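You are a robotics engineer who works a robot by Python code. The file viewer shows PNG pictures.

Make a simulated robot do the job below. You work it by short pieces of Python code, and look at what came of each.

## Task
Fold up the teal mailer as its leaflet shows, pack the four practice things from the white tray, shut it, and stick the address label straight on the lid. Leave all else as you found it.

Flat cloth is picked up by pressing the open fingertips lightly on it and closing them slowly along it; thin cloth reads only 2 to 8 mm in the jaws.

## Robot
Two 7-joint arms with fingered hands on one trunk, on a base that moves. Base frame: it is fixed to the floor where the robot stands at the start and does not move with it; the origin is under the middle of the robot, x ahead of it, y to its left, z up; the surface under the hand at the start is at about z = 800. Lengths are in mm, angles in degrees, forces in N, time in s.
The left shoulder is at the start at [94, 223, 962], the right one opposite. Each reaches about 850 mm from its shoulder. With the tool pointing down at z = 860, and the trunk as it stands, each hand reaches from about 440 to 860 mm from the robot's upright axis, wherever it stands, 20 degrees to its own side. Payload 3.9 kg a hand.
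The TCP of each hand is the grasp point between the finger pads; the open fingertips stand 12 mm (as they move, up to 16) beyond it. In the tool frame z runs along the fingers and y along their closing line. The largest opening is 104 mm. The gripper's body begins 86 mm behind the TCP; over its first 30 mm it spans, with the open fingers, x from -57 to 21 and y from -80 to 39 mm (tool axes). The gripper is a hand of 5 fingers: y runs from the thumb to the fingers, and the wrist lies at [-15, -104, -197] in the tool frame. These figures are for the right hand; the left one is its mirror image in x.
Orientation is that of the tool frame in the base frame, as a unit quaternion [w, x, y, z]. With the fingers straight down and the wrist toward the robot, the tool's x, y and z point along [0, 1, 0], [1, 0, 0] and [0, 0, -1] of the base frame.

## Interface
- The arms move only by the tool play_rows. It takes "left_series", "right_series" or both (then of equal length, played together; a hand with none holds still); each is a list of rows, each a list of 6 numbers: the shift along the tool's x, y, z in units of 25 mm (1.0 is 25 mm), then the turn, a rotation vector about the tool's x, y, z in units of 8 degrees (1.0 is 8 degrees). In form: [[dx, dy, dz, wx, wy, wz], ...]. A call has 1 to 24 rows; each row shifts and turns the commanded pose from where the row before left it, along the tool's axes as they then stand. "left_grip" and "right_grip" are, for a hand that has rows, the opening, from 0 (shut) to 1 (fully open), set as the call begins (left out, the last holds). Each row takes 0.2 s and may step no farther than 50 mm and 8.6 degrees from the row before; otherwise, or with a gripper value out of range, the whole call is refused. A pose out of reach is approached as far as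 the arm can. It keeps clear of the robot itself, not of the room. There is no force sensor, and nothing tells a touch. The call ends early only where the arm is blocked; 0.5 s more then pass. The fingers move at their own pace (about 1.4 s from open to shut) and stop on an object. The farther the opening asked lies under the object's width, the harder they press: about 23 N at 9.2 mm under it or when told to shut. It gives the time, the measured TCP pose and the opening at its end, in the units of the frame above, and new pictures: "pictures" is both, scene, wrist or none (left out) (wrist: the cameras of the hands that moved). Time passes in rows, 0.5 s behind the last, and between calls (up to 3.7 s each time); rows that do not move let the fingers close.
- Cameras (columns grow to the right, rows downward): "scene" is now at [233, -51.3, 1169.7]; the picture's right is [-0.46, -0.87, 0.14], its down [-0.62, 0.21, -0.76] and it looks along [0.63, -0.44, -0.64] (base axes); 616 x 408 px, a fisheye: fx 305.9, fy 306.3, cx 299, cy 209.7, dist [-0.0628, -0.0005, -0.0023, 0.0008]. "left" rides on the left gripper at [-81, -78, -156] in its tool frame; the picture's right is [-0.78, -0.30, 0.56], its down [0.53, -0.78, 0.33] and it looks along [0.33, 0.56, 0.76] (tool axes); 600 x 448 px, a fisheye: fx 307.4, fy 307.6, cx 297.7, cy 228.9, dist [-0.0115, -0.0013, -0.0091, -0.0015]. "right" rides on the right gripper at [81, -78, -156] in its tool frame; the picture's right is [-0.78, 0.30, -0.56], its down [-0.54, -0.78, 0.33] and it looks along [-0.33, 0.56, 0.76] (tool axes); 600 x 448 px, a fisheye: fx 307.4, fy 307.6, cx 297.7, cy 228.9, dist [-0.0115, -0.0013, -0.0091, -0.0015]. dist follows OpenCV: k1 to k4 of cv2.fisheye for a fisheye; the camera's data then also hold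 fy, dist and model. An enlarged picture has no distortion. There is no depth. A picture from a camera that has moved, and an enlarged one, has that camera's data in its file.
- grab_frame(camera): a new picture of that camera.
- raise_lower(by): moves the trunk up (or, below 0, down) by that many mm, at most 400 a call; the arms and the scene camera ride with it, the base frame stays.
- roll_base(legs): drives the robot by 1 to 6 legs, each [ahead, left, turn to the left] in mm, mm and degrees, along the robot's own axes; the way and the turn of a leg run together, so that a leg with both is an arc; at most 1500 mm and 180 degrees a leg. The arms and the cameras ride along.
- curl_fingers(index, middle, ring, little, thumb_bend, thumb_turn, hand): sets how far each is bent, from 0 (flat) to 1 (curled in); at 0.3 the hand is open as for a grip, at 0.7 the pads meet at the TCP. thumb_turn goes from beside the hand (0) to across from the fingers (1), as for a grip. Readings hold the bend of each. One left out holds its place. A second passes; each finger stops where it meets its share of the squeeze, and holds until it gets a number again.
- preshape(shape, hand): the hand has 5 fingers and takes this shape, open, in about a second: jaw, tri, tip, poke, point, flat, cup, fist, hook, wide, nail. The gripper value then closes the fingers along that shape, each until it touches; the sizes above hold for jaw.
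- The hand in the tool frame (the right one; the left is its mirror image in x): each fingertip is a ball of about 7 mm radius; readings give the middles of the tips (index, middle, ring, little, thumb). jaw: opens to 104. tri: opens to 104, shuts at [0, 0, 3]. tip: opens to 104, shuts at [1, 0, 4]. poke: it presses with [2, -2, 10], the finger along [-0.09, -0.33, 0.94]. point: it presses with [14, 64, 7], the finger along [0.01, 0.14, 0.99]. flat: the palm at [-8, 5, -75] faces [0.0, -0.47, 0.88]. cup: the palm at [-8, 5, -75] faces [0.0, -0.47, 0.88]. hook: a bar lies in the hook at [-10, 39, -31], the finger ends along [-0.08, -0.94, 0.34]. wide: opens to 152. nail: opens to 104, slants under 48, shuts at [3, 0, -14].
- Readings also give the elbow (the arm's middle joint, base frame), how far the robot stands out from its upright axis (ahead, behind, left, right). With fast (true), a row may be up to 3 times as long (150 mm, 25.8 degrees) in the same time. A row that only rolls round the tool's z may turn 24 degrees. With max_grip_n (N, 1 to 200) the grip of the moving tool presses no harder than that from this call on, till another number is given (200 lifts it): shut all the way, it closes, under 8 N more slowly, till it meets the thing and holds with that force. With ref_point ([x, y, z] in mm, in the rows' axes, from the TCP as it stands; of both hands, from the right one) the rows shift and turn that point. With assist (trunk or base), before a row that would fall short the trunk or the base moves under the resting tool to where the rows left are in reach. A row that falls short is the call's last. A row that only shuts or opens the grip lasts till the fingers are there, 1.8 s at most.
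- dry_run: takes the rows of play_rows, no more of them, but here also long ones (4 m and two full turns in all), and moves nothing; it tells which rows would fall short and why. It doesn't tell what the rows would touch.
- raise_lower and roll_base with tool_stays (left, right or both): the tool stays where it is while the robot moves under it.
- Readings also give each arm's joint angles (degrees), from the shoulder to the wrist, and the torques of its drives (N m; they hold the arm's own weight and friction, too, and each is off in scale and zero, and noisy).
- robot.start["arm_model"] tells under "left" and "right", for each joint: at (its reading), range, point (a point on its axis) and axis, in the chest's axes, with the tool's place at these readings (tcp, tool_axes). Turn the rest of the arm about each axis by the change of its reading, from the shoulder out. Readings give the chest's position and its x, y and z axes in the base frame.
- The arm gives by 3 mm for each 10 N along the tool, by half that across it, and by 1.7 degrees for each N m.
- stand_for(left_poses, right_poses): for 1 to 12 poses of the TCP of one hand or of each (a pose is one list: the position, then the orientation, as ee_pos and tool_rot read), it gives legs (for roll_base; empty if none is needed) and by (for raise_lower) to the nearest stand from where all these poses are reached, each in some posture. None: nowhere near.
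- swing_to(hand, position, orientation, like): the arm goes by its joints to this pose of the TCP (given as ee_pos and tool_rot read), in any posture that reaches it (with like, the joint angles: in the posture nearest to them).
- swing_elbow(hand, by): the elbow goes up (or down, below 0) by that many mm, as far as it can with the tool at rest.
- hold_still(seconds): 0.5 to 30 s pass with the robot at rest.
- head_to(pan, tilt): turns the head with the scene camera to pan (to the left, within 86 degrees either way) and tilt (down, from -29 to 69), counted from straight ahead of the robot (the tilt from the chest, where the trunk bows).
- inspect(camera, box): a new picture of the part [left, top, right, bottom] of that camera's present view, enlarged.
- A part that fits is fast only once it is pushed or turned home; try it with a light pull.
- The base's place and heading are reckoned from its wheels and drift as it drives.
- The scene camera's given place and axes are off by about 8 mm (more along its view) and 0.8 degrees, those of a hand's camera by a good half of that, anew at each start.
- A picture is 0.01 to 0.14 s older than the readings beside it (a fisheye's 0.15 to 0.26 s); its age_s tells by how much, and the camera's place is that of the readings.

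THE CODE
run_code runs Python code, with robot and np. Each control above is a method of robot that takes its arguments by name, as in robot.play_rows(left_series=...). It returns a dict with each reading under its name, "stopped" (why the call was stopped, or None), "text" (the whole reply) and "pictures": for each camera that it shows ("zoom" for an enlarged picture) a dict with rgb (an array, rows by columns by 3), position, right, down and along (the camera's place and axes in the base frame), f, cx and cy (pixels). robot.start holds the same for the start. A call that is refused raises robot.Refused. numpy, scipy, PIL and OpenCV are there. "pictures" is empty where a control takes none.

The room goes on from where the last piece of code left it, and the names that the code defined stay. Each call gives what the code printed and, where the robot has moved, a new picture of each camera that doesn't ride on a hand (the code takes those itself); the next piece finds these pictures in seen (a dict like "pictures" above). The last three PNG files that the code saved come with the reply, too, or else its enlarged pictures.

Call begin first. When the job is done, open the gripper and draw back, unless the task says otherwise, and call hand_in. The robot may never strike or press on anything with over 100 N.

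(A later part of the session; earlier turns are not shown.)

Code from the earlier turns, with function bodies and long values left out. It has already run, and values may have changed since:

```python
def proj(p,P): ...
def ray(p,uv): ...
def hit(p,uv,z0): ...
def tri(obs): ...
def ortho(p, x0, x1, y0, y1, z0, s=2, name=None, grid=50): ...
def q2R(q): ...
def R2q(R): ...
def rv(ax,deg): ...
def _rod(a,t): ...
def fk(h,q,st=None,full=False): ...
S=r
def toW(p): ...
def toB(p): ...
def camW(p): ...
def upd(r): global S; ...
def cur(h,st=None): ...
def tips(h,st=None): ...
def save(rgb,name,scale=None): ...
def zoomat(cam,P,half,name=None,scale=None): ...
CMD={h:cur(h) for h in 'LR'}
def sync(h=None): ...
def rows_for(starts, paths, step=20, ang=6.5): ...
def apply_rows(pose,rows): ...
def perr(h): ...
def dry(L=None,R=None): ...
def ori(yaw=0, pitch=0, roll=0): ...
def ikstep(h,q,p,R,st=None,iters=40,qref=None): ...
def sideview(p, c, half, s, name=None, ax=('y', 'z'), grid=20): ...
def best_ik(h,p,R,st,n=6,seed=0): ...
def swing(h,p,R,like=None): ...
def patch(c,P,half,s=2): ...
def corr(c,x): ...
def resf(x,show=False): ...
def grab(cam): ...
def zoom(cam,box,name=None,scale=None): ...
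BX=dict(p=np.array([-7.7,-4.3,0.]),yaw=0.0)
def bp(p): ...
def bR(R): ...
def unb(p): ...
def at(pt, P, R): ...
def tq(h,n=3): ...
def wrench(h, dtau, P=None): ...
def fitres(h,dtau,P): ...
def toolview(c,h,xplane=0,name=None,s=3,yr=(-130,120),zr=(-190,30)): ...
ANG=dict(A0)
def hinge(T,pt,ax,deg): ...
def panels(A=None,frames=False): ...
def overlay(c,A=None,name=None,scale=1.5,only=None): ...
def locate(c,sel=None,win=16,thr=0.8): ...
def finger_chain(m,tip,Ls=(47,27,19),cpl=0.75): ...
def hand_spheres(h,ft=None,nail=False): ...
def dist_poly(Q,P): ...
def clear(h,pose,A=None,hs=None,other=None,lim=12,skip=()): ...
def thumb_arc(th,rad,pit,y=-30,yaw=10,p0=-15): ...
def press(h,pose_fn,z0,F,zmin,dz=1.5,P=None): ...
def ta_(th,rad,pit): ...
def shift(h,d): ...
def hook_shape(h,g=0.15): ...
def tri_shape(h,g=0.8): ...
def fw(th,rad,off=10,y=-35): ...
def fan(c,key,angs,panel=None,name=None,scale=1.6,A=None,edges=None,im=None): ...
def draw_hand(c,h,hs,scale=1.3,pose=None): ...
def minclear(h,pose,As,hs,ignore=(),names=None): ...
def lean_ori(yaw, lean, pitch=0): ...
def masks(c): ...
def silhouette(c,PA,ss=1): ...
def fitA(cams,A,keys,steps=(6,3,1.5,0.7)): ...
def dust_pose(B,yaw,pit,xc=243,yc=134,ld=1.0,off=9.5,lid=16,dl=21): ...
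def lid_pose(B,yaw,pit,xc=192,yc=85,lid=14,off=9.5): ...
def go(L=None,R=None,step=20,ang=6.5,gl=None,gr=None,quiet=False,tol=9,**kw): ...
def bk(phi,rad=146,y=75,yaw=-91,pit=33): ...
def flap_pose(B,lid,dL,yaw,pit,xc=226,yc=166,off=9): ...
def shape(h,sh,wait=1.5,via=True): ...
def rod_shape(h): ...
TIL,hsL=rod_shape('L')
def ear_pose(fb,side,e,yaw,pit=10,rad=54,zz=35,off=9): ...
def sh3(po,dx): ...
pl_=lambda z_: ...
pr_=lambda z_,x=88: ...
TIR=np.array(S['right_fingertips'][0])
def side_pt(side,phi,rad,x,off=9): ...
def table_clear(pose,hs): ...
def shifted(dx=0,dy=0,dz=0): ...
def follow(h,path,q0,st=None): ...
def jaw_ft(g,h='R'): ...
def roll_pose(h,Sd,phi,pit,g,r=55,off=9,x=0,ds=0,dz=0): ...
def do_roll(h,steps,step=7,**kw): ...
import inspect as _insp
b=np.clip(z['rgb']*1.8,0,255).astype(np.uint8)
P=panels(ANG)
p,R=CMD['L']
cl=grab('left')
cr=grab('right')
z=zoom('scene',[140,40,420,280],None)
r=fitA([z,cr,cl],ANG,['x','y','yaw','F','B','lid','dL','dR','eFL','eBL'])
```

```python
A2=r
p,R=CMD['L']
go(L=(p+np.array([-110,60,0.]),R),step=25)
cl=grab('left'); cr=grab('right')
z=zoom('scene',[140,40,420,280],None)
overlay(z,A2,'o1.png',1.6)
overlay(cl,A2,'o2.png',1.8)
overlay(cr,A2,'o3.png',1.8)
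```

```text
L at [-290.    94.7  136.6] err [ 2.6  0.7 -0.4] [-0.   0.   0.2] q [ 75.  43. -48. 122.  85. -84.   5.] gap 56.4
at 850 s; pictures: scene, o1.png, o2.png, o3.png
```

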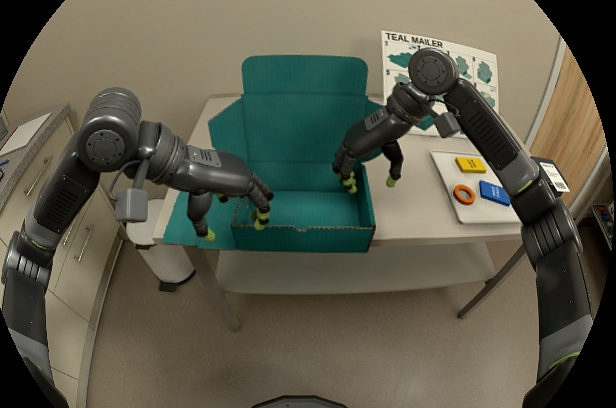

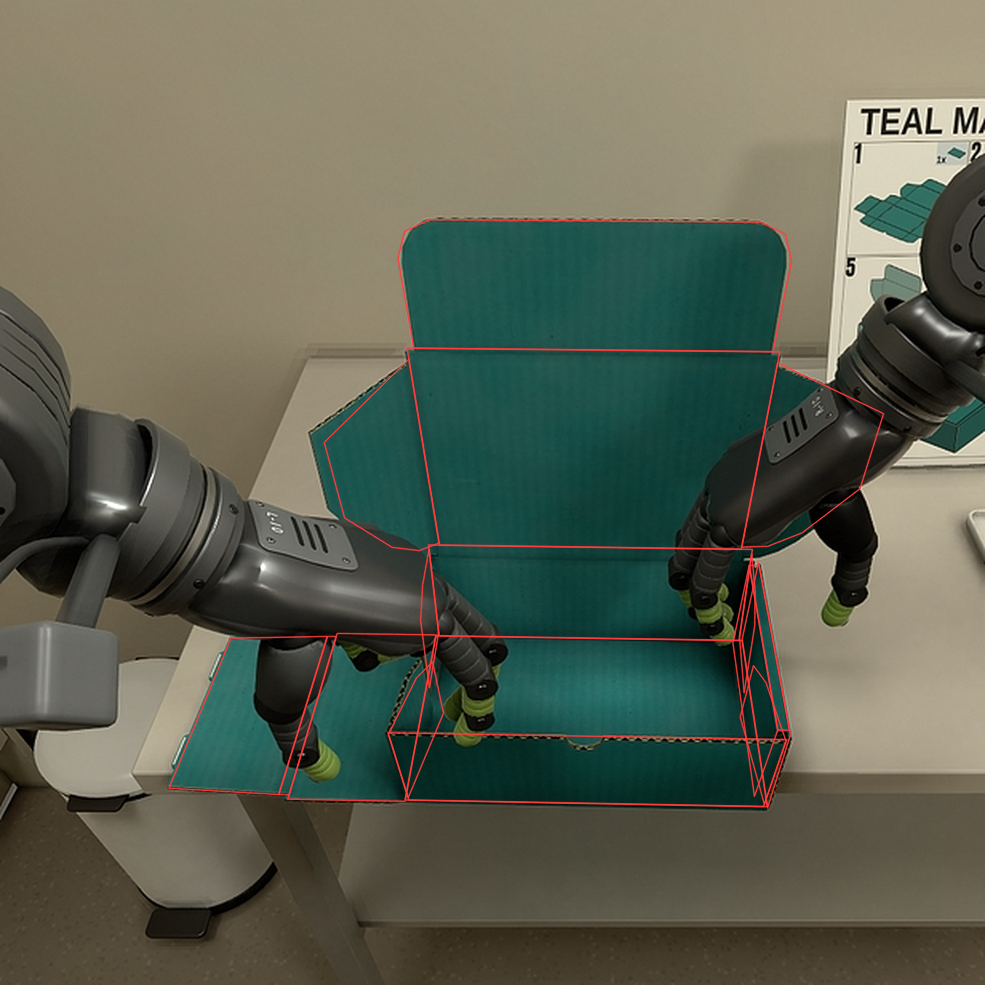

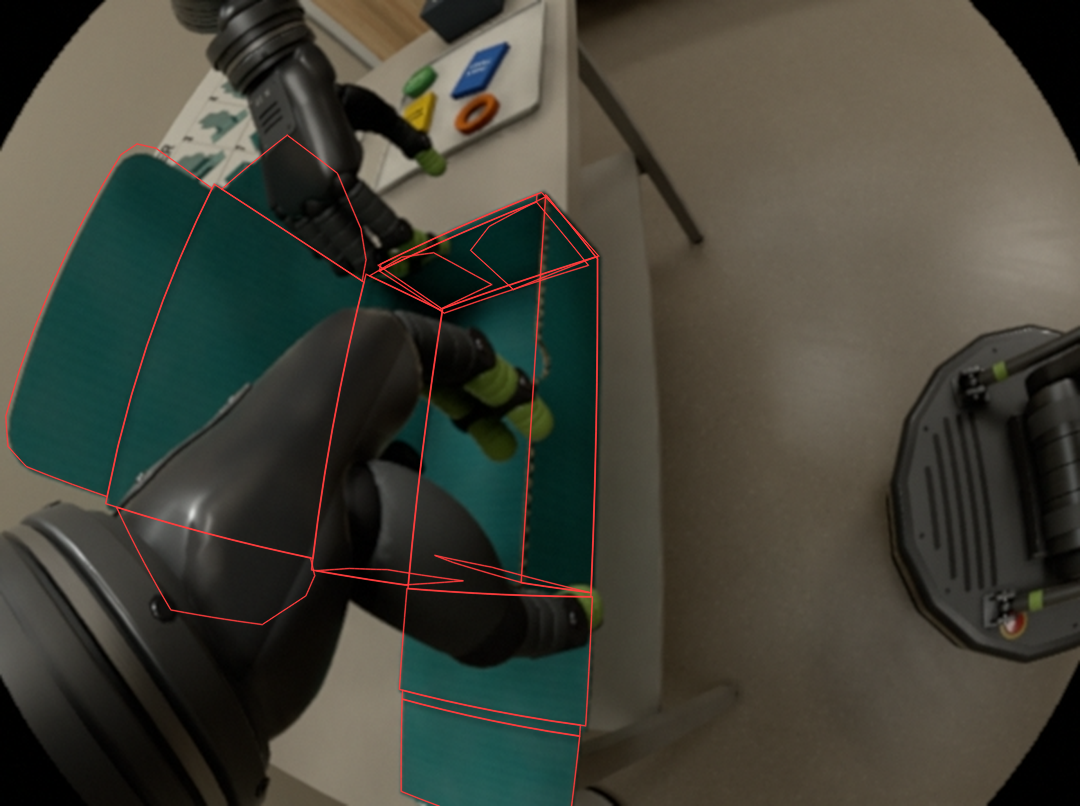

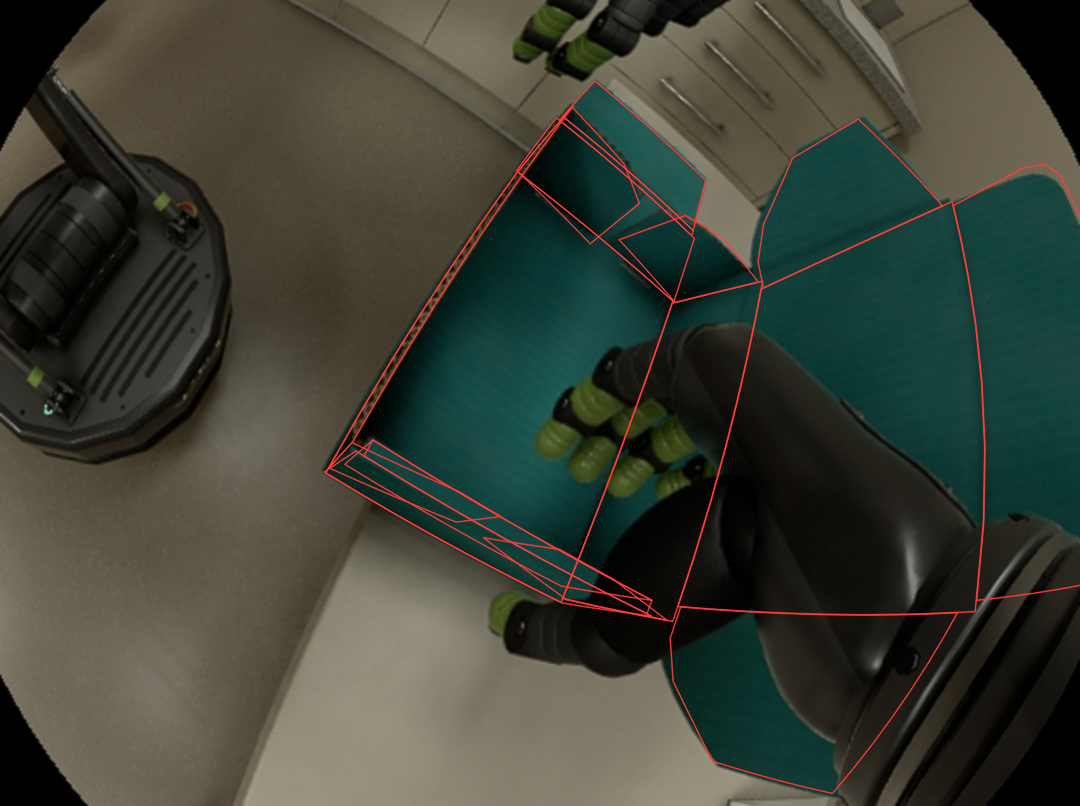

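```python
r=fitA([z,cr,cl],ANG,['x','y','yaw','F','dL','dR','lid','eFL','eBL'],steps=(2,1,0.5))
ANG.update(r)
P=panels(ANG)
print('dL',np.round(P['dL'],0).tolist())
print(TIL,TIR)
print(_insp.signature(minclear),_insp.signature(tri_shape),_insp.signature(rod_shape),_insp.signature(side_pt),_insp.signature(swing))
for y in (-50,-42,-35):
    pose=(bp([-8,y,4+10]),bR(ori(65)))
    print(y,clear('R',pose,ANG,hs=hand_spheres('R',ft=np.array([[-x,y_,z_] for x,y_,z_ in S['left_fingertips']]) if False else None)))
print(S['left_fingertips'],S['left_shape'],S['right_shape'])
```

```text
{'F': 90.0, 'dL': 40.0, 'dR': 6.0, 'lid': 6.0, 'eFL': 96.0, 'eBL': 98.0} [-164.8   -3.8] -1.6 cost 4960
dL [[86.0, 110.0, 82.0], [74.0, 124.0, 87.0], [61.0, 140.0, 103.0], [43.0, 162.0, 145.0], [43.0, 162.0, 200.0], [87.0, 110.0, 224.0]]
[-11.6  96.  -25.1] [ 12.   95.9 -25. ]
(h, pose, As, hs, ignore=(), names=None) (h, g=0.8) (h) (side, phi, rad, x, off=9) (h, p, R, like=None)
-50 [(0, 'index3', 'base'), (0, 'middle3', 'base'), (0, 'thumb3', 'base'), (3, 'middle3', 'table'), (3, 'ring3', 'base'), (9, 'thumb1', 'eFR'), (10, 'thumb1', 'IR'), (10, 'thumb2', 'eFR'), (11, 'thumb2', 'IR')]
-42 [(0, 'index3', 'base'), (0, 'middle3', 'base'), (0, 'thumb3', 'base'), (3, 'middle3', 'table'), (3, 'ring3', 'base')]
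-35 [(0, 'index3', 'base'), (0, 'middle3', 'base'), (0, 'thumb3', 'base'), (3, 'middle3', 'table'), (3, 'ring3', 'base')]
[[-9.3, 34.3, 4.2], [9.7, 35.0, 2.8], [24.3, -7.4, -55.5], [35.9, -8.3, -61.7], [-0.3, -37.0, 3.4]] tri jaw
at 850 s; pictures: none, as the robot has not moved
```

```python
tri_shape('R',0.55)
print(S['right_fingertips'])
poseR=(bp([-8,-42,125]),bR(ori(65)))
print(dry(R=poseR))
go(R=poseR,step=20)
go(R=(bp([-8,-42,25]),bR(ori(65))),step=15)
go(R=(bp([-8,-42,5]),bR(ori(65))),step=4)
print([np.round(unb(t),1) for t in tips('R')])
shape('L','jaw'); rod_shape('L')
print(S['left_fingertips'])
for yaw,pit in ((-30,40),(-20,40),(-15,35),(-40,40)):
    R_=bR(ori(yaw,pit))
    pz=at(TIL,[25,152,122],ori(yaw,pit))
    pe=at(TIL,[90,158,122],ori(yaw,pit))
    A_=dict(ANG); A_['dL']=-10
    print(yaw,pit,clear('L',pz,ANG),clear('L',pe,A_),dry(L=[pz,pe]))
```

```text
[[9.3, 35.0, 4.3], [-9.0, 34.1, 5.0], [-24.8, -7.1, -56.1], [-35.7, -8.1, -62.5], [-0.3, -36.7, 3.2]]
every row is in reach
right fingertips at the last pose, as now bent (base frame): [[614.0, 92.0, 921.0], [626.0, 78.0, 921.0], [605.0, 38.0, 981.0], [612.0, 29.0, 987.0], [566.0, 37.0, 922.0]]
R at [-174.1  -45.3  124.9] err [-0.   0.2 -0.1] [ 0.   0.1 -0.2] q [ 80.  29. -53.  95.  78. -81.  -5.] gap 57.4
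R at [-173.3  -45.3   25.1] err [0.7 0.3 0.1] [ 0.   0.1 -0.2] q [ 70.  30. -58.  95.  72. -71.  -9.] gap 57.4
R at [-173.4  -44.8   14.4] err [0.6 0.8 9.4] [ 0.2 -0.1 -0.2] q [ 68.  30. -58.  94.  71. -70. -10.] gap 57.3
[array([-1. , -5.5, 10.3]), array([ 15.4, -13.5,  11.4]), array([ 11.9, -58.4,  70.5]), array([ 21.3, -63.9,  76.9]), array([-23.8, -75.5,  11.1])]
jaw [[-6.2, 58.7, 2.1], [10.1, 58.9, 3.6], [27.5, 60.3, 0.0], [43.1, 56.9, -19.3], [0.0, -59.6, 2.9]]
point [[-13.7, 63.1, -0.4], [10.5, -7.1, -57.7], [24.6, -9.8, -63.7], [36.7, -10.2, -66.7], [-17.5, 30.1, -26.9]]
[[-11.4, 96.0, -25.1], [10.5, -7.1, -57.7], [24.6, -9.8, -63.7], [36.7, -10.2, -66.7], [-17.5, 30.1, -26.9]]
[[-11.4, 96.0, -25.1], [10.5, -7.1, -57.7], [24.6, -9.8, -63.7], [36.7, -10.2, -66.7], [-17.5, 30.1, -26.9]]
-30 40 [] [(-4, 'index3', 'dL'), (11, 'index2', 'dL')] every row is in reach
left fingertips at the last pose, as now bent (base frame): [[764.0, 206.0, 921.0], [721.0, 299.0, 880.0], [730.0, 312.0, 882.0], [738.0, 322.0, 885.0], [728.0, 243.0, 880.0]]
-20 40 [] [(-4, 'index3', 'dL')] every row is in reach
left fingertips at the last pose, as now bent (base frame): [[764.0, 206.0, 921.0], [705.0, 290.0, 880.0], [712.0, 305.0, 882.0], [718.0, 315.0, 885.0], [722.0, 236.0, 881.0]]
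-15 35 [] [(-4, 'index3', 'dL'), (12, 'index2', 'dL')] every row is in reach
left fingertips at the last pose, as now bent (base frame): [[764.0, 206.0, 921.0], [696.0, 286.0, 889.0], [701.0, 302.0, 891.0], [707.0, 312.0, 894.0], [717.0, 234.0, 885.0]]
-40 40 [] [(-4, 'index3', 'dL'), (10, 'index2', 'dL')] every row is in reach
left fingertips at the last pose, as now bent (base frame): [[764.0, 206.0, 921.0], [738.0, 305.0, 880.0], [749.0, 317.0, 882.0], [758.0, 324.0, 885.0], [735.0, 249.0, 881.0]]
at 871 s; pictures: scene
```

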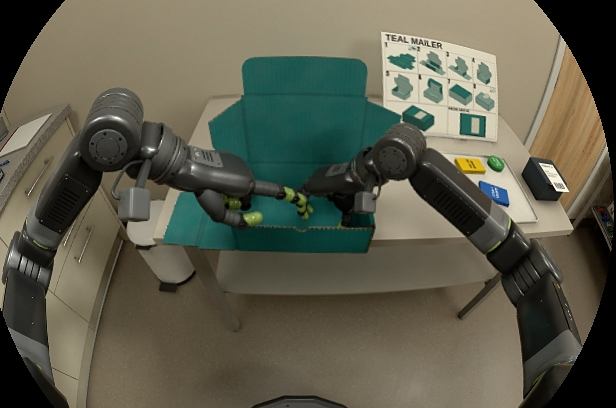

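```python
Rl=ori(-20,40)
p0=at(TIL,[-40,150,170],Rl); p1=at(TIL,[25,146,118],Rl)
print(dry(L=[p0,p1]))
go(L=p0,step=20); go(L=p1,step=15)
go(L=at(TIL,[70,150,116],Rl),step=5)
print(np.round(unb(tips('L')[0]),1))
go(L=at(TIL,[86,154,116],Rl),step=4)
print(np.round(unb(tips('L')[0]),1))
z=zoom('scene',[140,40,420,280],None); cl=grab('left'); cr=grab('right')
A_=dict(ANG); A_['dL']=-5
overlay(z,A_,'o1.png',1.5); overlay(cl,A_,'o2.png',1.5)
```

```text
every row is in reach
left fingertips at the last pose, as now bent (base frame): [[699.0, 220.0, 917.0], [641.0, 304.0, 876.0], [647.0, 319.0, 878.0], [653.0, 330.0, 881.0], [658.0, 250.0, 877.0]]
L at [-248.2  180.3   89.1] err [1.6 1.1 0. ] [-0.4 -0.1 -0.3] q [ 18.  61. -25. 141.   8. -43.  53.] gap 50.8
L at [-181.9  173.6   35.8] err [ 3.   0.2 -1.3] [-0.1 -0.1 -0.2] q [ 24.  51. -33. 125.   6. -35.  47.] gap 50.8
L at [-137.9  175.8   34.8] err [ 1.9 -0.3 -0.3] [-0.2 -0.2 -0.2] q [ 32.  48. -36. 116.  11. -32.  43.] gap 53.6
[ 70.2 146.  121.1]
L at [-122.   179.8   32.7] err [ 1.7  0.1 -2.4] [-0.2 -0.  -0. ] q [ 35.  48. -38. 113.  13. -31.  42.] gap 55.3
[ 86.8 152.4 119.9]
at 879 s; pictures: scene, o1.png, o2.png
```

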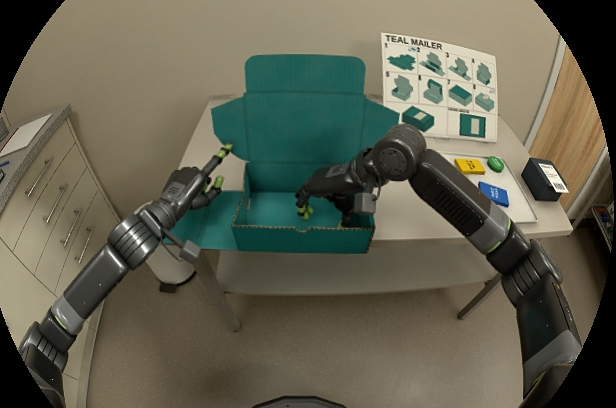

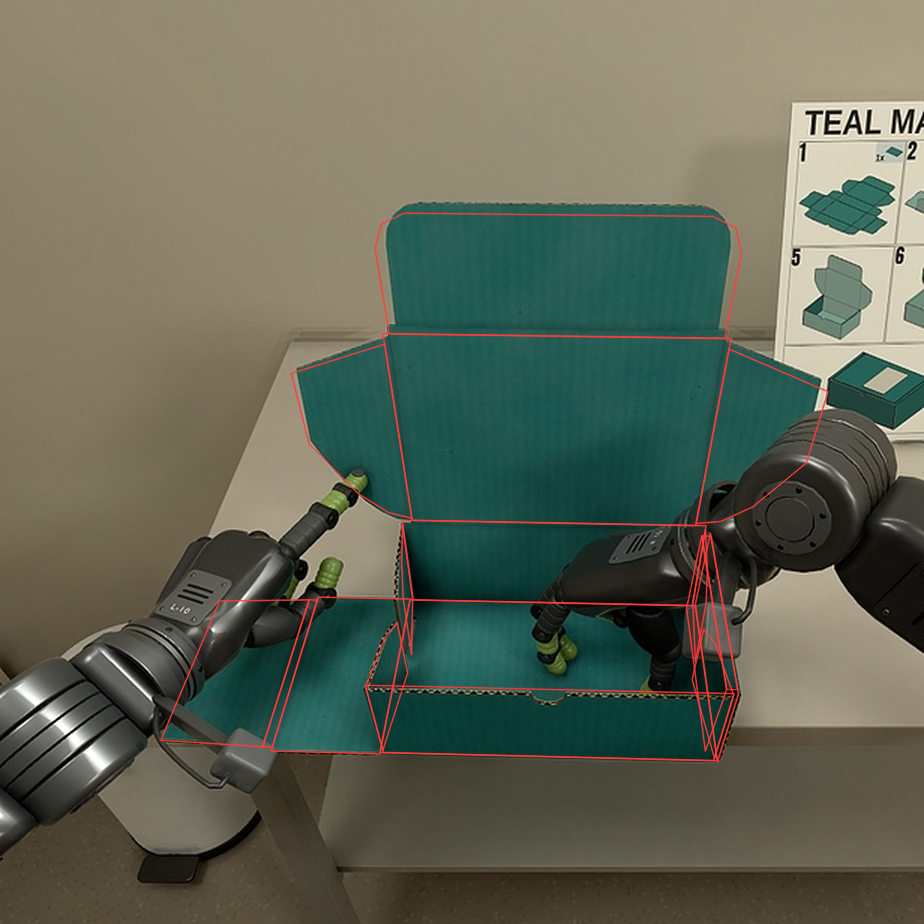

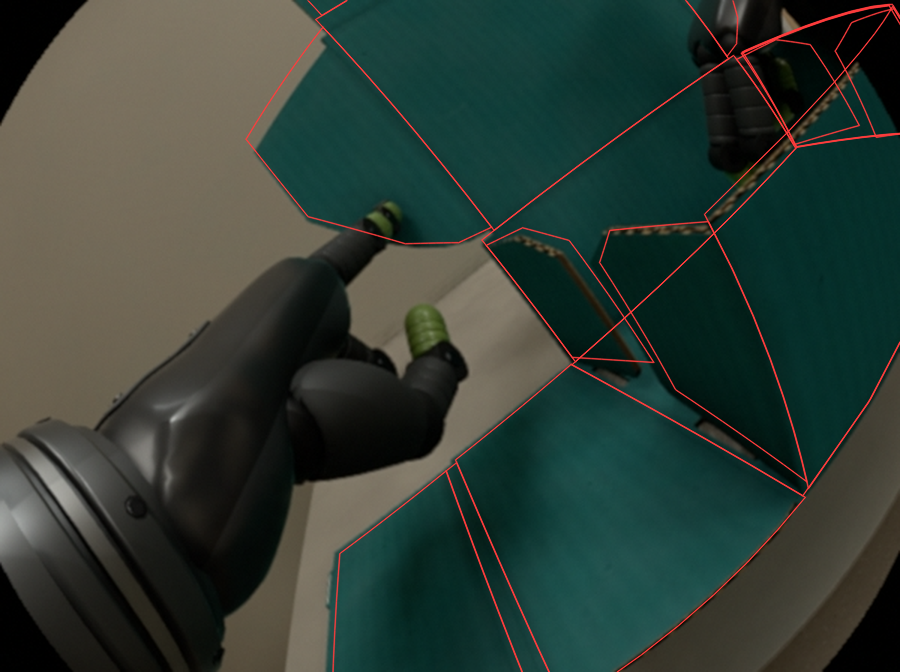

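```python
go(L=at(TIL,[93,154,116],Rl),step=3)
print(np.round(unb(tips('L')[0]),1))
go(L=at(TIL,[30,152,122],Rl),step=10)
z=zoom('scene',[140,40,420,280],None); cl=grab('left'); cr=grab('right')
A_=dict(ANG); A_.update(dL=5,lid=-3,B=83,eBL=92,F=88)
r=fitA([z,cl],A_,['x','y','yaw','F','B','dL','dR','lid','tuck','eFL','eBL'],steps=(4,2,1,0.5))
overlay(z,r,'o1.png',1.5); overlay(cl,r,'o2.png',1.5)
print(np.round(panels(r)['dL'],0).tolist())
```

```text
L at [-113.9  178.5   33.9] err [ 2.8 -1.  -1.2] [-0.3 -0.1  0.1] q [ 36.  47. -38. 111.  14. -31.  41.] gap 57.0
[ 94.4 150.6 125.7]
L at [-178.4  177.6   40.5] err [ 1.3 -1.6 -0.6] [-0.1  0.2  0.2] q [ 26.  52. -33. 125.   8. -36.  47.] gap 50.5
{'F': 83.5, 'B': 73.0, 'dL': 9.5, 'dR': 5.5, 'lid': 13.4, 'tuck': 6.0, 'eFL': 94.0, 'eBL': 96.5} [-166.6   -1.3] -2.3 cost 6042
[[100.0, 110.0, 80.0], [98.0, 128.0, 84.0], [95.0, 148.0, 100.0], [93.0, 177.0, 142.0], [97.0, 177.0, 197.0], [109.0, 110.0, 221.0]]
at 882 s; pictures: scene, o1.png, o2.png
```

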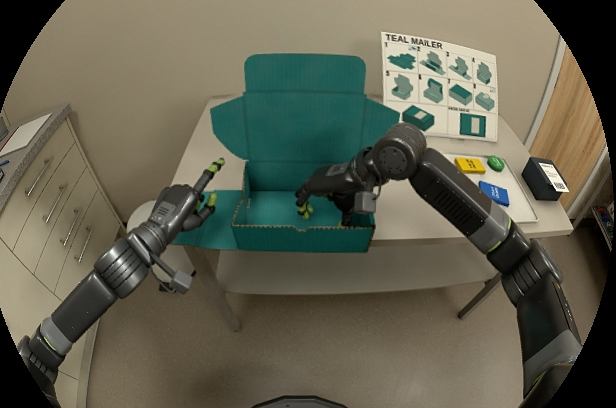

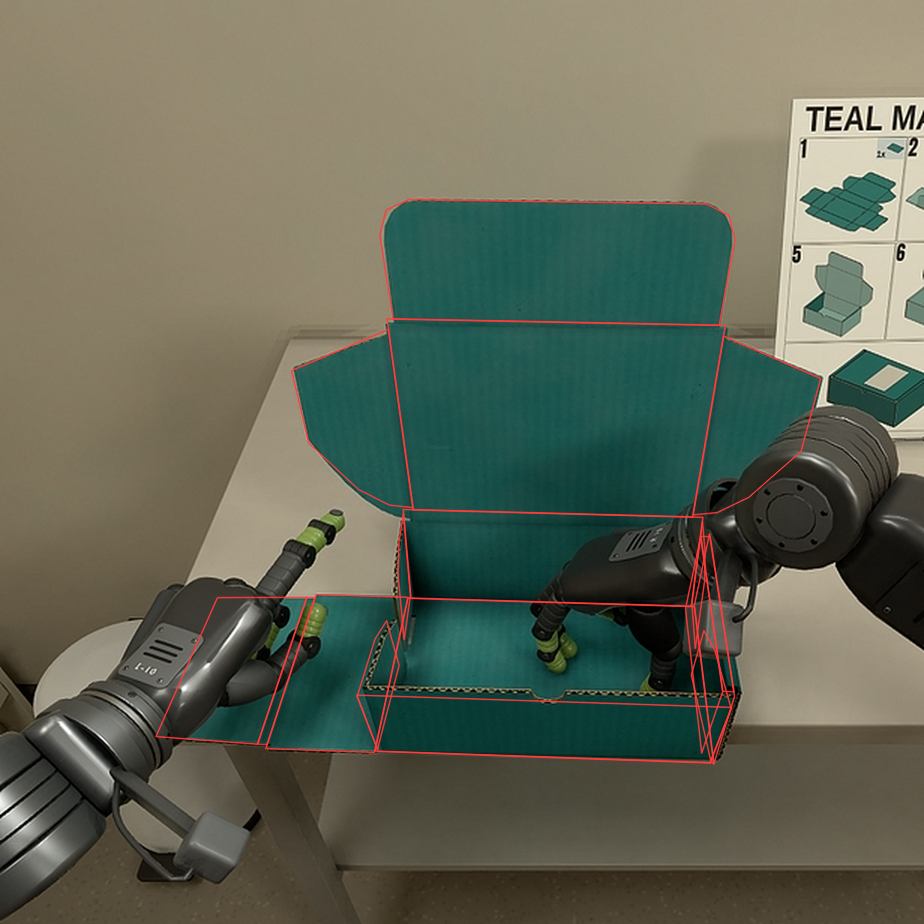

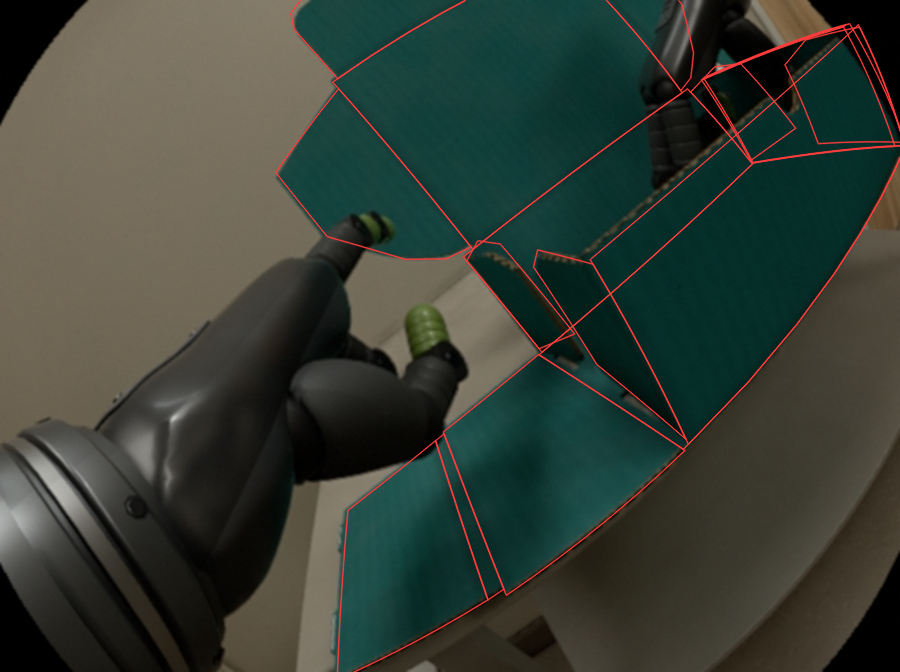

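```python
BX['p']=np.array([-163.5,-4.5,0.]); BX['yaw']=-1.3
A_=dict(ANG); A_.update(dL=5,lid=-3,B=83,eBL=93,F=88,eFL=95)
r=fitA([z,cl],A_,['dL','dR','lid','tuck'],steps=(4,2,1,0.5))
overlay(z,r,'o1.png',1.5); overlay(cl,r,'o2.png',1.5)
print(np.round(panels(r)['dL'],0).tolist())
# triangulate the dust flap's outer corners
print(np.round(unb(tri([(z,(293/1.5,370/1.5)),(cl,(277/1.5,175/1.5))])),1) if True else '')
```

```text
{'dL': 2.5, 'dR': 9.5, 'lid': -1.0, 'tuck': 15.0} [-163.5   -4.5] -1.3 cost 7248
[[87.0, 110.0, 82.0], [87.0, 128.0, 86.0], [88.0, 149.0, 102.0], [93.0, 178.0, 144.0], [100.0, 178.0, 199.0], [107.0, 110.0, 223.0]]
Traceback (most recent call last):
  File "code117", line 7, in <module>
    print(np.round(unb(tri([(z,(293/1.5,370/1.5)),(cl,(277/1.5,175/1.5))])),1) if True else '')
                   ~~~^^^^^^^^^^^^^^^^^^^^^^^^^^^^^^^^^^^^^^^^^^^^^^^^^^^^^
  File "code18", line 5, in unb
    def unb(p): return (np.asarray(p,float)-BX['p'])@rv([0,0,1],BX['yaw'])
                        ~~~~~~~~~~^^^^^^^^^
ValueError: setting an array element with a sequence. The requested array has an inhomogeneous shape after 1 dimensions. The detected shape was (2,) + inhomogeneous part.
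at 882 s; pictures: o1.png, o2.png
```

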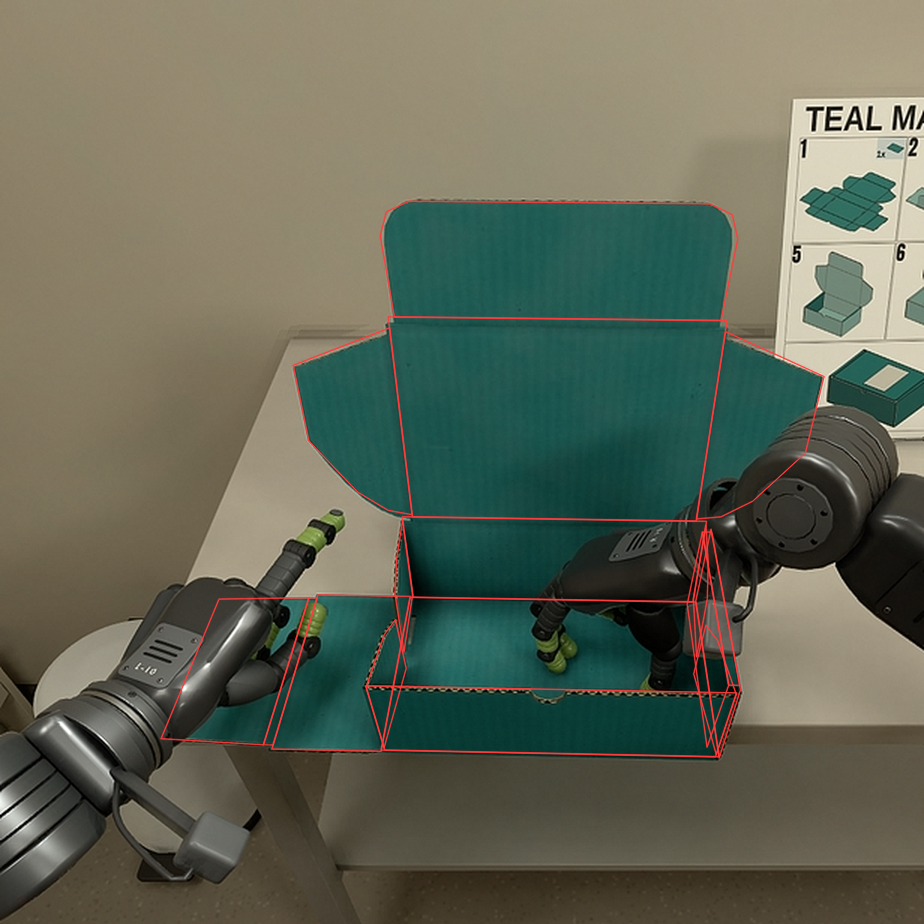

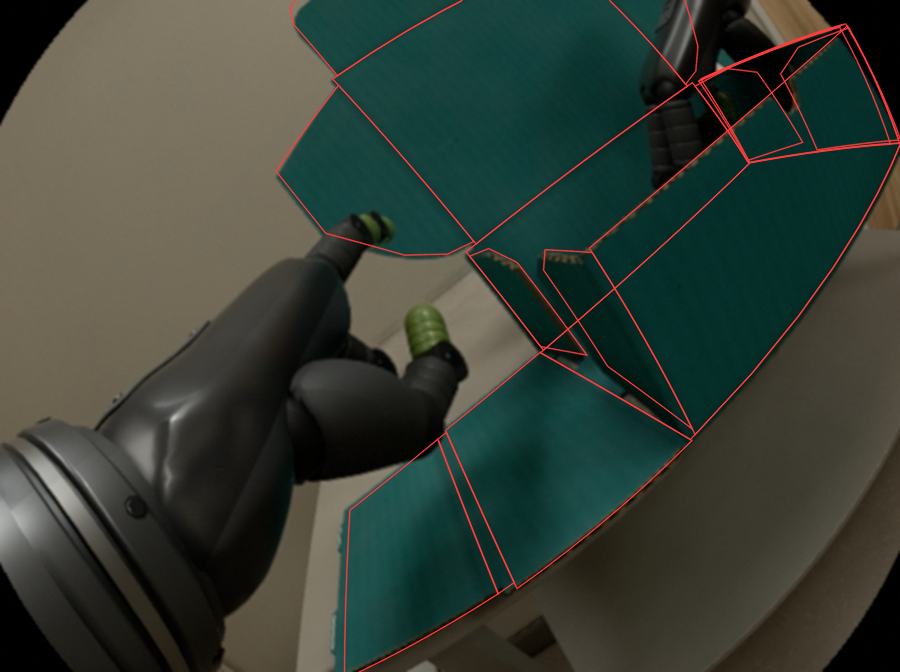

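```python
ANG.update(r); ANG.update(dR=3,tuck=6)
for px in [(130,722),(150,723),(800,727),(900,728)]:
    print(np.round(hit(z,(px[0]/1.5,px[1]/1.5),0),1))
for px in [(163,739),(270,746),(380,751)]:
    print('card',np.round(hit(z,(px[0]/1.5,px[1]/1.5),3),1))
print([np.round(side_pt('L',ph,132,-58),1) for ph in (0,20,45,70,94)])
print([np.round(side_pt(1,ph,132,-58),1) for ph in (0,20,45,70,94)])
```

```text
[-212.9  306.4   -0. ]
[-213.8  291.3    0. ]
[-216.9 -187.4    0. ]
[-217.7 -260.5    0. ]
card [-230.   275.4    3. ]
card [-236.   196.9    3. ]
card [-240.2  117.5    3. ]
[array([-58. , 252.5,  -7.5]), array([-58. , 247.6,  38.2]), array([-58. , 220.2,  88.5]), array([-58. , 174.1, 122.5]), array([-58. , 120.3, 133.8])]
[array([ -58. , -252.5,   -7.5]), array([ -58. , -247.6,   38.2]), array([ -58. , -220.2,   88.5]), array([ -58. , -174.1,  122.5]), array([ -58. , -120.3,  133.8])]
at 882 s; pictures: none, as the robot has not moved
```

```python
Rl=ori(-30,40)
pa=at(TIL,[-60,215,125],Rl)
pb=at(TIL,[-125,265,60],Rl)
pc=at(TIL,[-115,262,-17],Rl)
pd=at(TIL,[-66,250,-17],Rl)
arc=[at(TIL,[-66,250,6],Rl),at(TIL,[-54,250,16],Rl)]+[at(TIL,side_pt('L',ph,132,-54),Rl) for ph in (20,30,40,50,60,70,80,88,94)]
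print(dry(L=[pa,pb,pc,pd]+arc))
hs=hand_spheres('L')
for nm,ps in (('a',pa),('b',pb),('c',pc),('d',pd)): print(nm,clear('L',ps,ANG,hs))
for ph,ps in zip((20,30,40,50,60,70,80,88,94),arc[2:]):
    A_=dict(ANG);A_['SL']=ph
    print(ph,clear('L',ps,A_,hs)[:4])
```

```text
every row is in reach
left fingertips at the last pose, as now bent (base frame): [[617.0, 226.0, 932.0], [574.0, 319.0, 892.0], [582.0, 333.0, 894.0], [590.0, 342.0, 897.0], [581.0, 263.0, 892.0]]
a []
b [(-4, 'thumb1', 'table')]
c [(-81, 'thumb1', 'table')]
d [(-81, 'thumb1', 'table'), (4, 'index2', 'IL'), (4, 'index3', 'IL')]
20 [(-25, 'thumb1', 'table'), (-5, 'index2', 'IL'), (-5, 'index3', 'IL'), (10, 'index1', 'IL')]
30 [(-4, 'thumb1', 'table'), (-3, 'index2', 'IL'), (-3, 'index3', 'IL'), (12, 'index1', 'IL')]
40 [(-1, 'index2', 'IL'), (-1, 'index3', 'IL')]
50 [(0, 'index3', 'IL'), (1, 'index2', 'IL')]
60 [(0, 'index3', 'IL'), (3, 'index2', 'IL')]
70 [(0, 'index3', 'IL'), (5, 'index2', 'IL')]
80 [(0, 'index3', 'IL'), (7, 'index2', 'IL')]
88 [(0, 'index3', 'IL'), (9, 'index2', 'IL')]
94 [(0, 'index3', 'IL'), (10, 'index2', 'IL')]
at 882 s; pictures: scene
```

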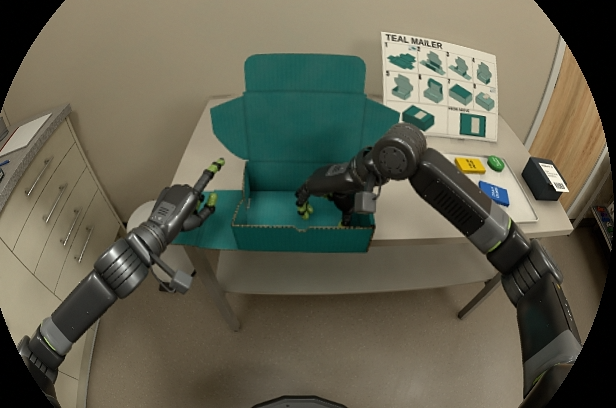

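```python
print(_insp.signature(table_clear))
for nm,ps in (('b',pb),('c',pc),('d',pd),('e',arc[0]),('f',arc[1]),('g',arc[2])):
    try: print(nm,table_clear('L',ps,hs))
    except Exception as e: print(e)
```

```text
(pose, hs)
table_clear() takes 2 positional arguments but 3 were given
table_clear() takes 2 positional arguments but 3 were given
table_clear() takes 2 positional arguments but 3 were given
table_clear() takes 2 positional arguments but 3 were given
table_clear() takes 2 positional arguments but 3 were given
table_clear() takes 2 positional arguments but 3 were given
at 882 s; pictures: none, as the robot has not moved
```

```python
for nm,ps in (('b',pb),('c',pc),('d',pd),('e',arc[0]),('f',arc[1]),('g',arc[2])):
    print(nm,table_clear(ps,hs))
```

```text
b (np.float64(82.7), 'index3')
c (np.float64(50.0), 'index3')
d (np.float64(1.3), 'index3')
e (np.float64(3.1), 'index3')
f (np.float64(8.6), 'index3')
g (np.float64(25.0), 'little1')
at 882 s; pictures: none, as the robot has not moved
```

```python
pd=at(TIL,[-69,250,-17],Rl)
go(L=pa,step=20); go(L=pb,step=20); go(L=pc,step=15)
go(L=pd,step=8)
print(np.round(tips('L')[0],1),np.round(unb(tips('L')[0]),1))
z1=zoomat('scene',bp([-70,250,0]),40)
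go(L=at(TIL,[-68,250,8],Rl),step=4)
print(np.round(tips('L')[0],1),np.round(unb(tips('L')[0]),1))
z2=zoomat('scene',bp([-40,210,0]),70)
save(np.hstack([z1['rgb'],z2['rgb']]),'z1.png'); save(grab('left')['rgb'],'l.png')
```

```text
L at [-257.8  251.3   43.1] err [ 3.9 -0.3 -1. ] [-0.2  0.1 -0.1] q [-14.  75.  -2. 129.   6.  -8.  59.] gap 50.5
L at [-321.9  302.2  -20.9] err [ 3.6 -0.8  0. ] [-0.3 -0.  -0. ] q [-44.  64.  19. 124.   1.  10.  53.] gap 50.5
L at [-311.9  299.1  -98.9] err [ 3.6 -0.7 -1. ] [-0.2  0.1 -0.1] q [-27.  58.  -1. 112.  -3.  14.  47.] gap 50.5
L at [-266.3  285.9  -98. ] err [ 3.5 -0.8 -0.1] [-0.1  0.2 -0.2] q [-12.  59. -13. 108.  -3.  10.  50.] gap 50.5
[-223.8  246.1  -17.3] [-66.  249.2 -17.3]
L at [-265.3  286.   -73.5] err [ 3.6 -0.7 -0.6] [-0.2  0.2 -0.1] q [-14.  62. -10. 112.  -1.   8.  51.] gap 51.7
[-221.6  245.8    8. ] [-63.8 248.9   8. ]
at 892 s; pictures: scene, z1.png, l.png
```

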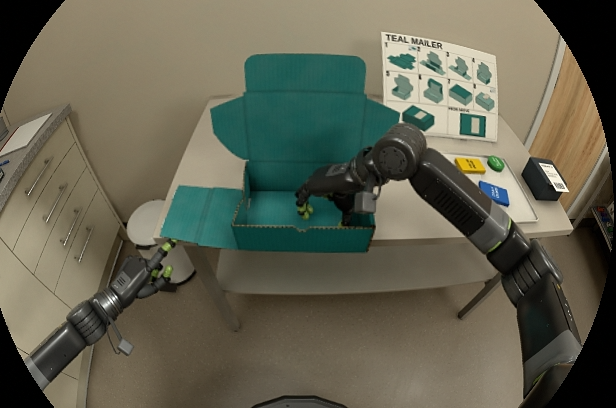

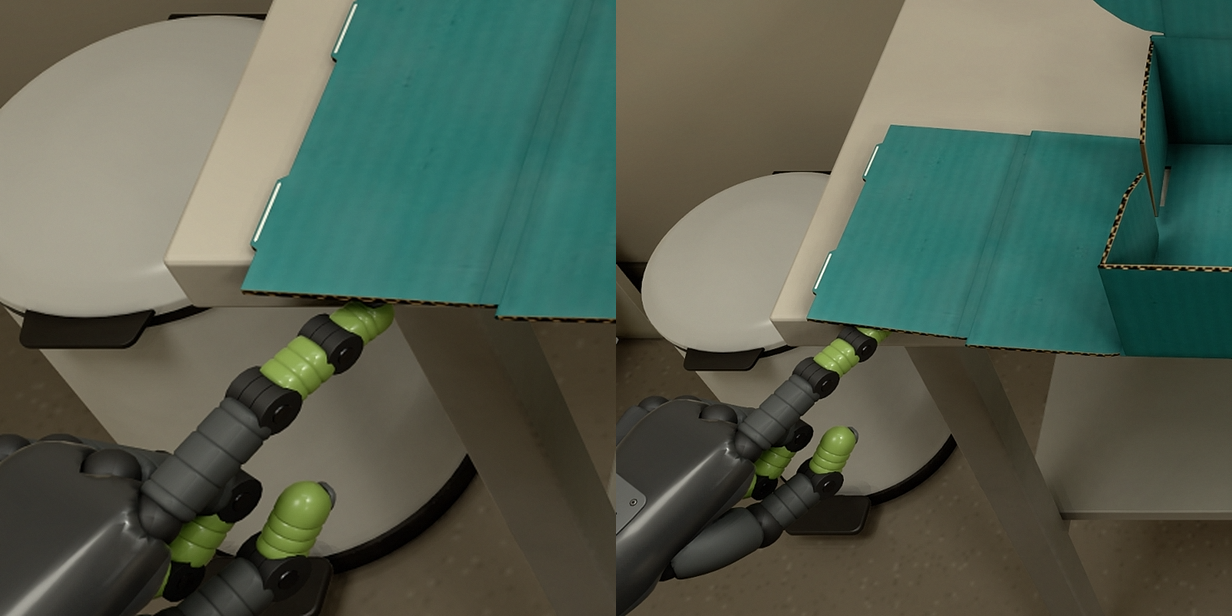

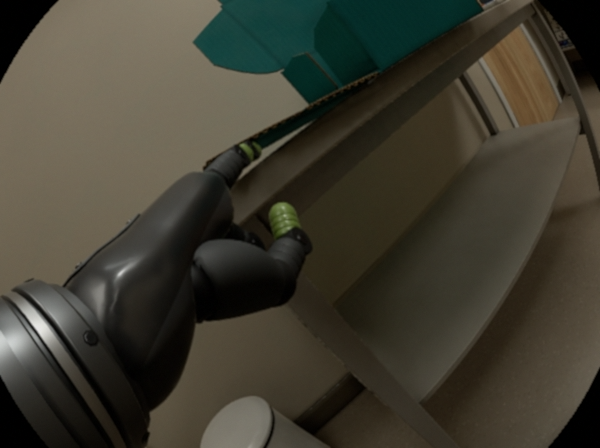

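```python
go(L=at(TIL,[-56,250,17],Rl),step=5)
go(L=[at(TIL,side_pt('L',ph,132,-56),Rl) for ph in (20,30,40,50,60)],step=8)
print(np.round(unb(tips('L')[0]),1), np.round(side_pt('L',60,132,-56),1))
z=zoom('scene',[140,40,420,280],None); cl=grab('left')
A_=dict(ANG); A_.update(SL=58,TL=1,IL=1)
overlay(z,A_,'o1.png',1.5); overlay(cl,A_,'o2.png',1.5)
```

```text
L at [-252.9  286.1  -64.7] err [ 3.9 -0.3 -0.8] [-0.1  0.2  0.1] q [-10.  64. -12. 112.  -0.   7.  52.] gap 53.4
L at [-255.3  230.7   30.4] err [ 2.8 -0.1  0. ] [-0.3  0.2  0.1] q [ -4.  71. -13. 129.   6. -11.  56.] gap 54.6
[-49.6 202.2 116.5] [-56.  194.3 111.3]
at 896 s; pictures: scene, o1.png, o2.png
```

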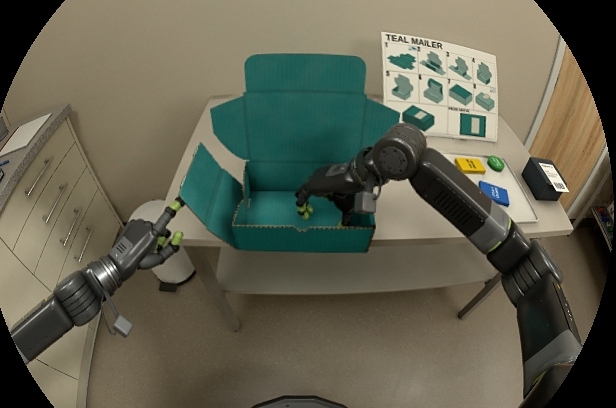

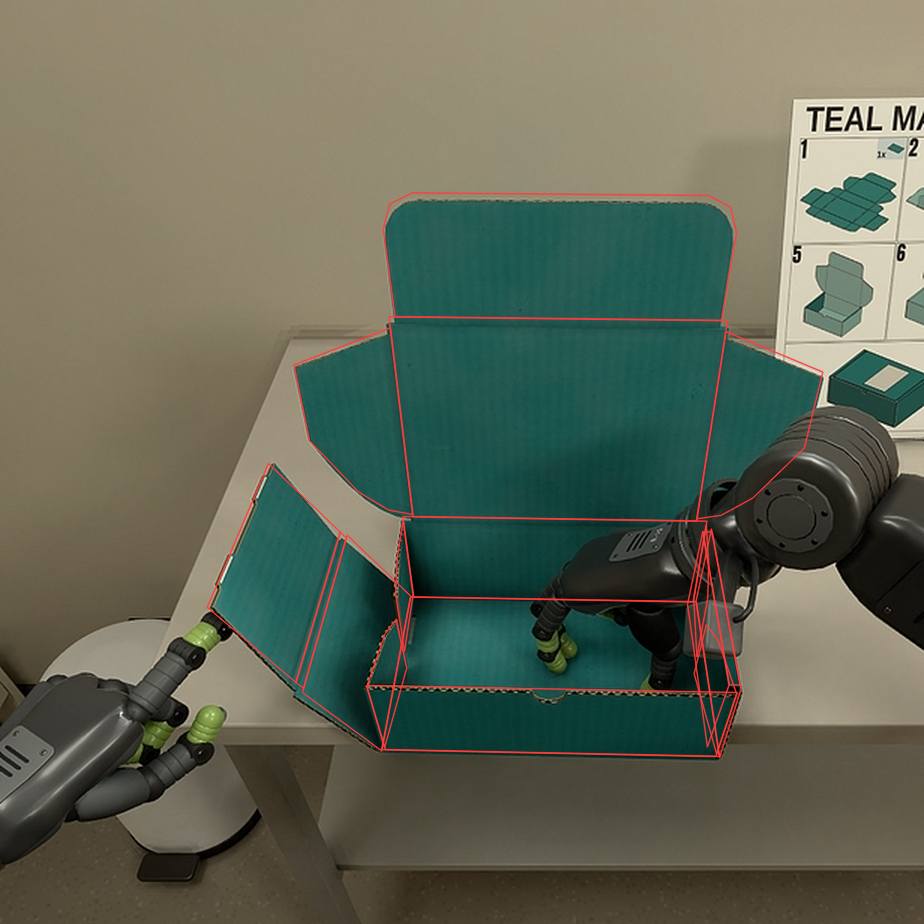

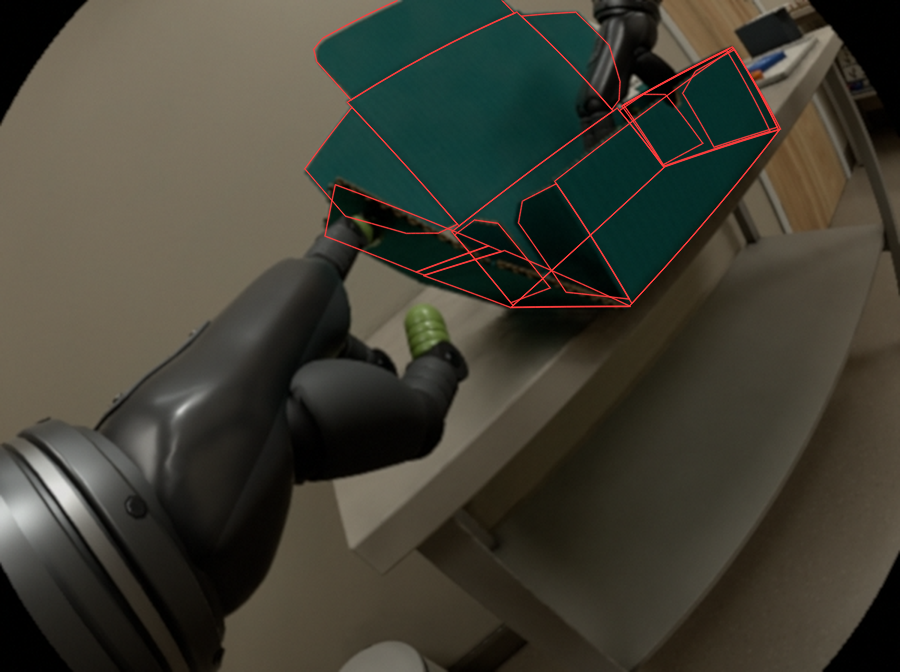

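```python
go(L=[at(TIL,side_pt('L',ph,130,-56),Rl) for ph in (70,80,88,95)],step=6)
print(np.round(unb(tips('L')[0]),1), np.round(side_pt('L',95,130,-56),1))
z=zoom('scene',[140,40,420,280],None); cl=grab('left')
A_=dict(ANG); A_.update(SL=90,TL=1,IL=1)
overlay(z,A_,'o1.png',1.5); overlay(cl,A_,'o2.png',1.5)
```

```text
L at [-257.   153.6   50.5] err [ 2.9 -1.  -0.4] [-0.3  0.1 -0. ] q [ 17.  62. -32. 136.   7. -30.  51.] gap 47.8
[-49.4 121.7 123.8] [-56.  118.1 131.8]
at 900 s; pictures: scene, o1.png, o2.png
```

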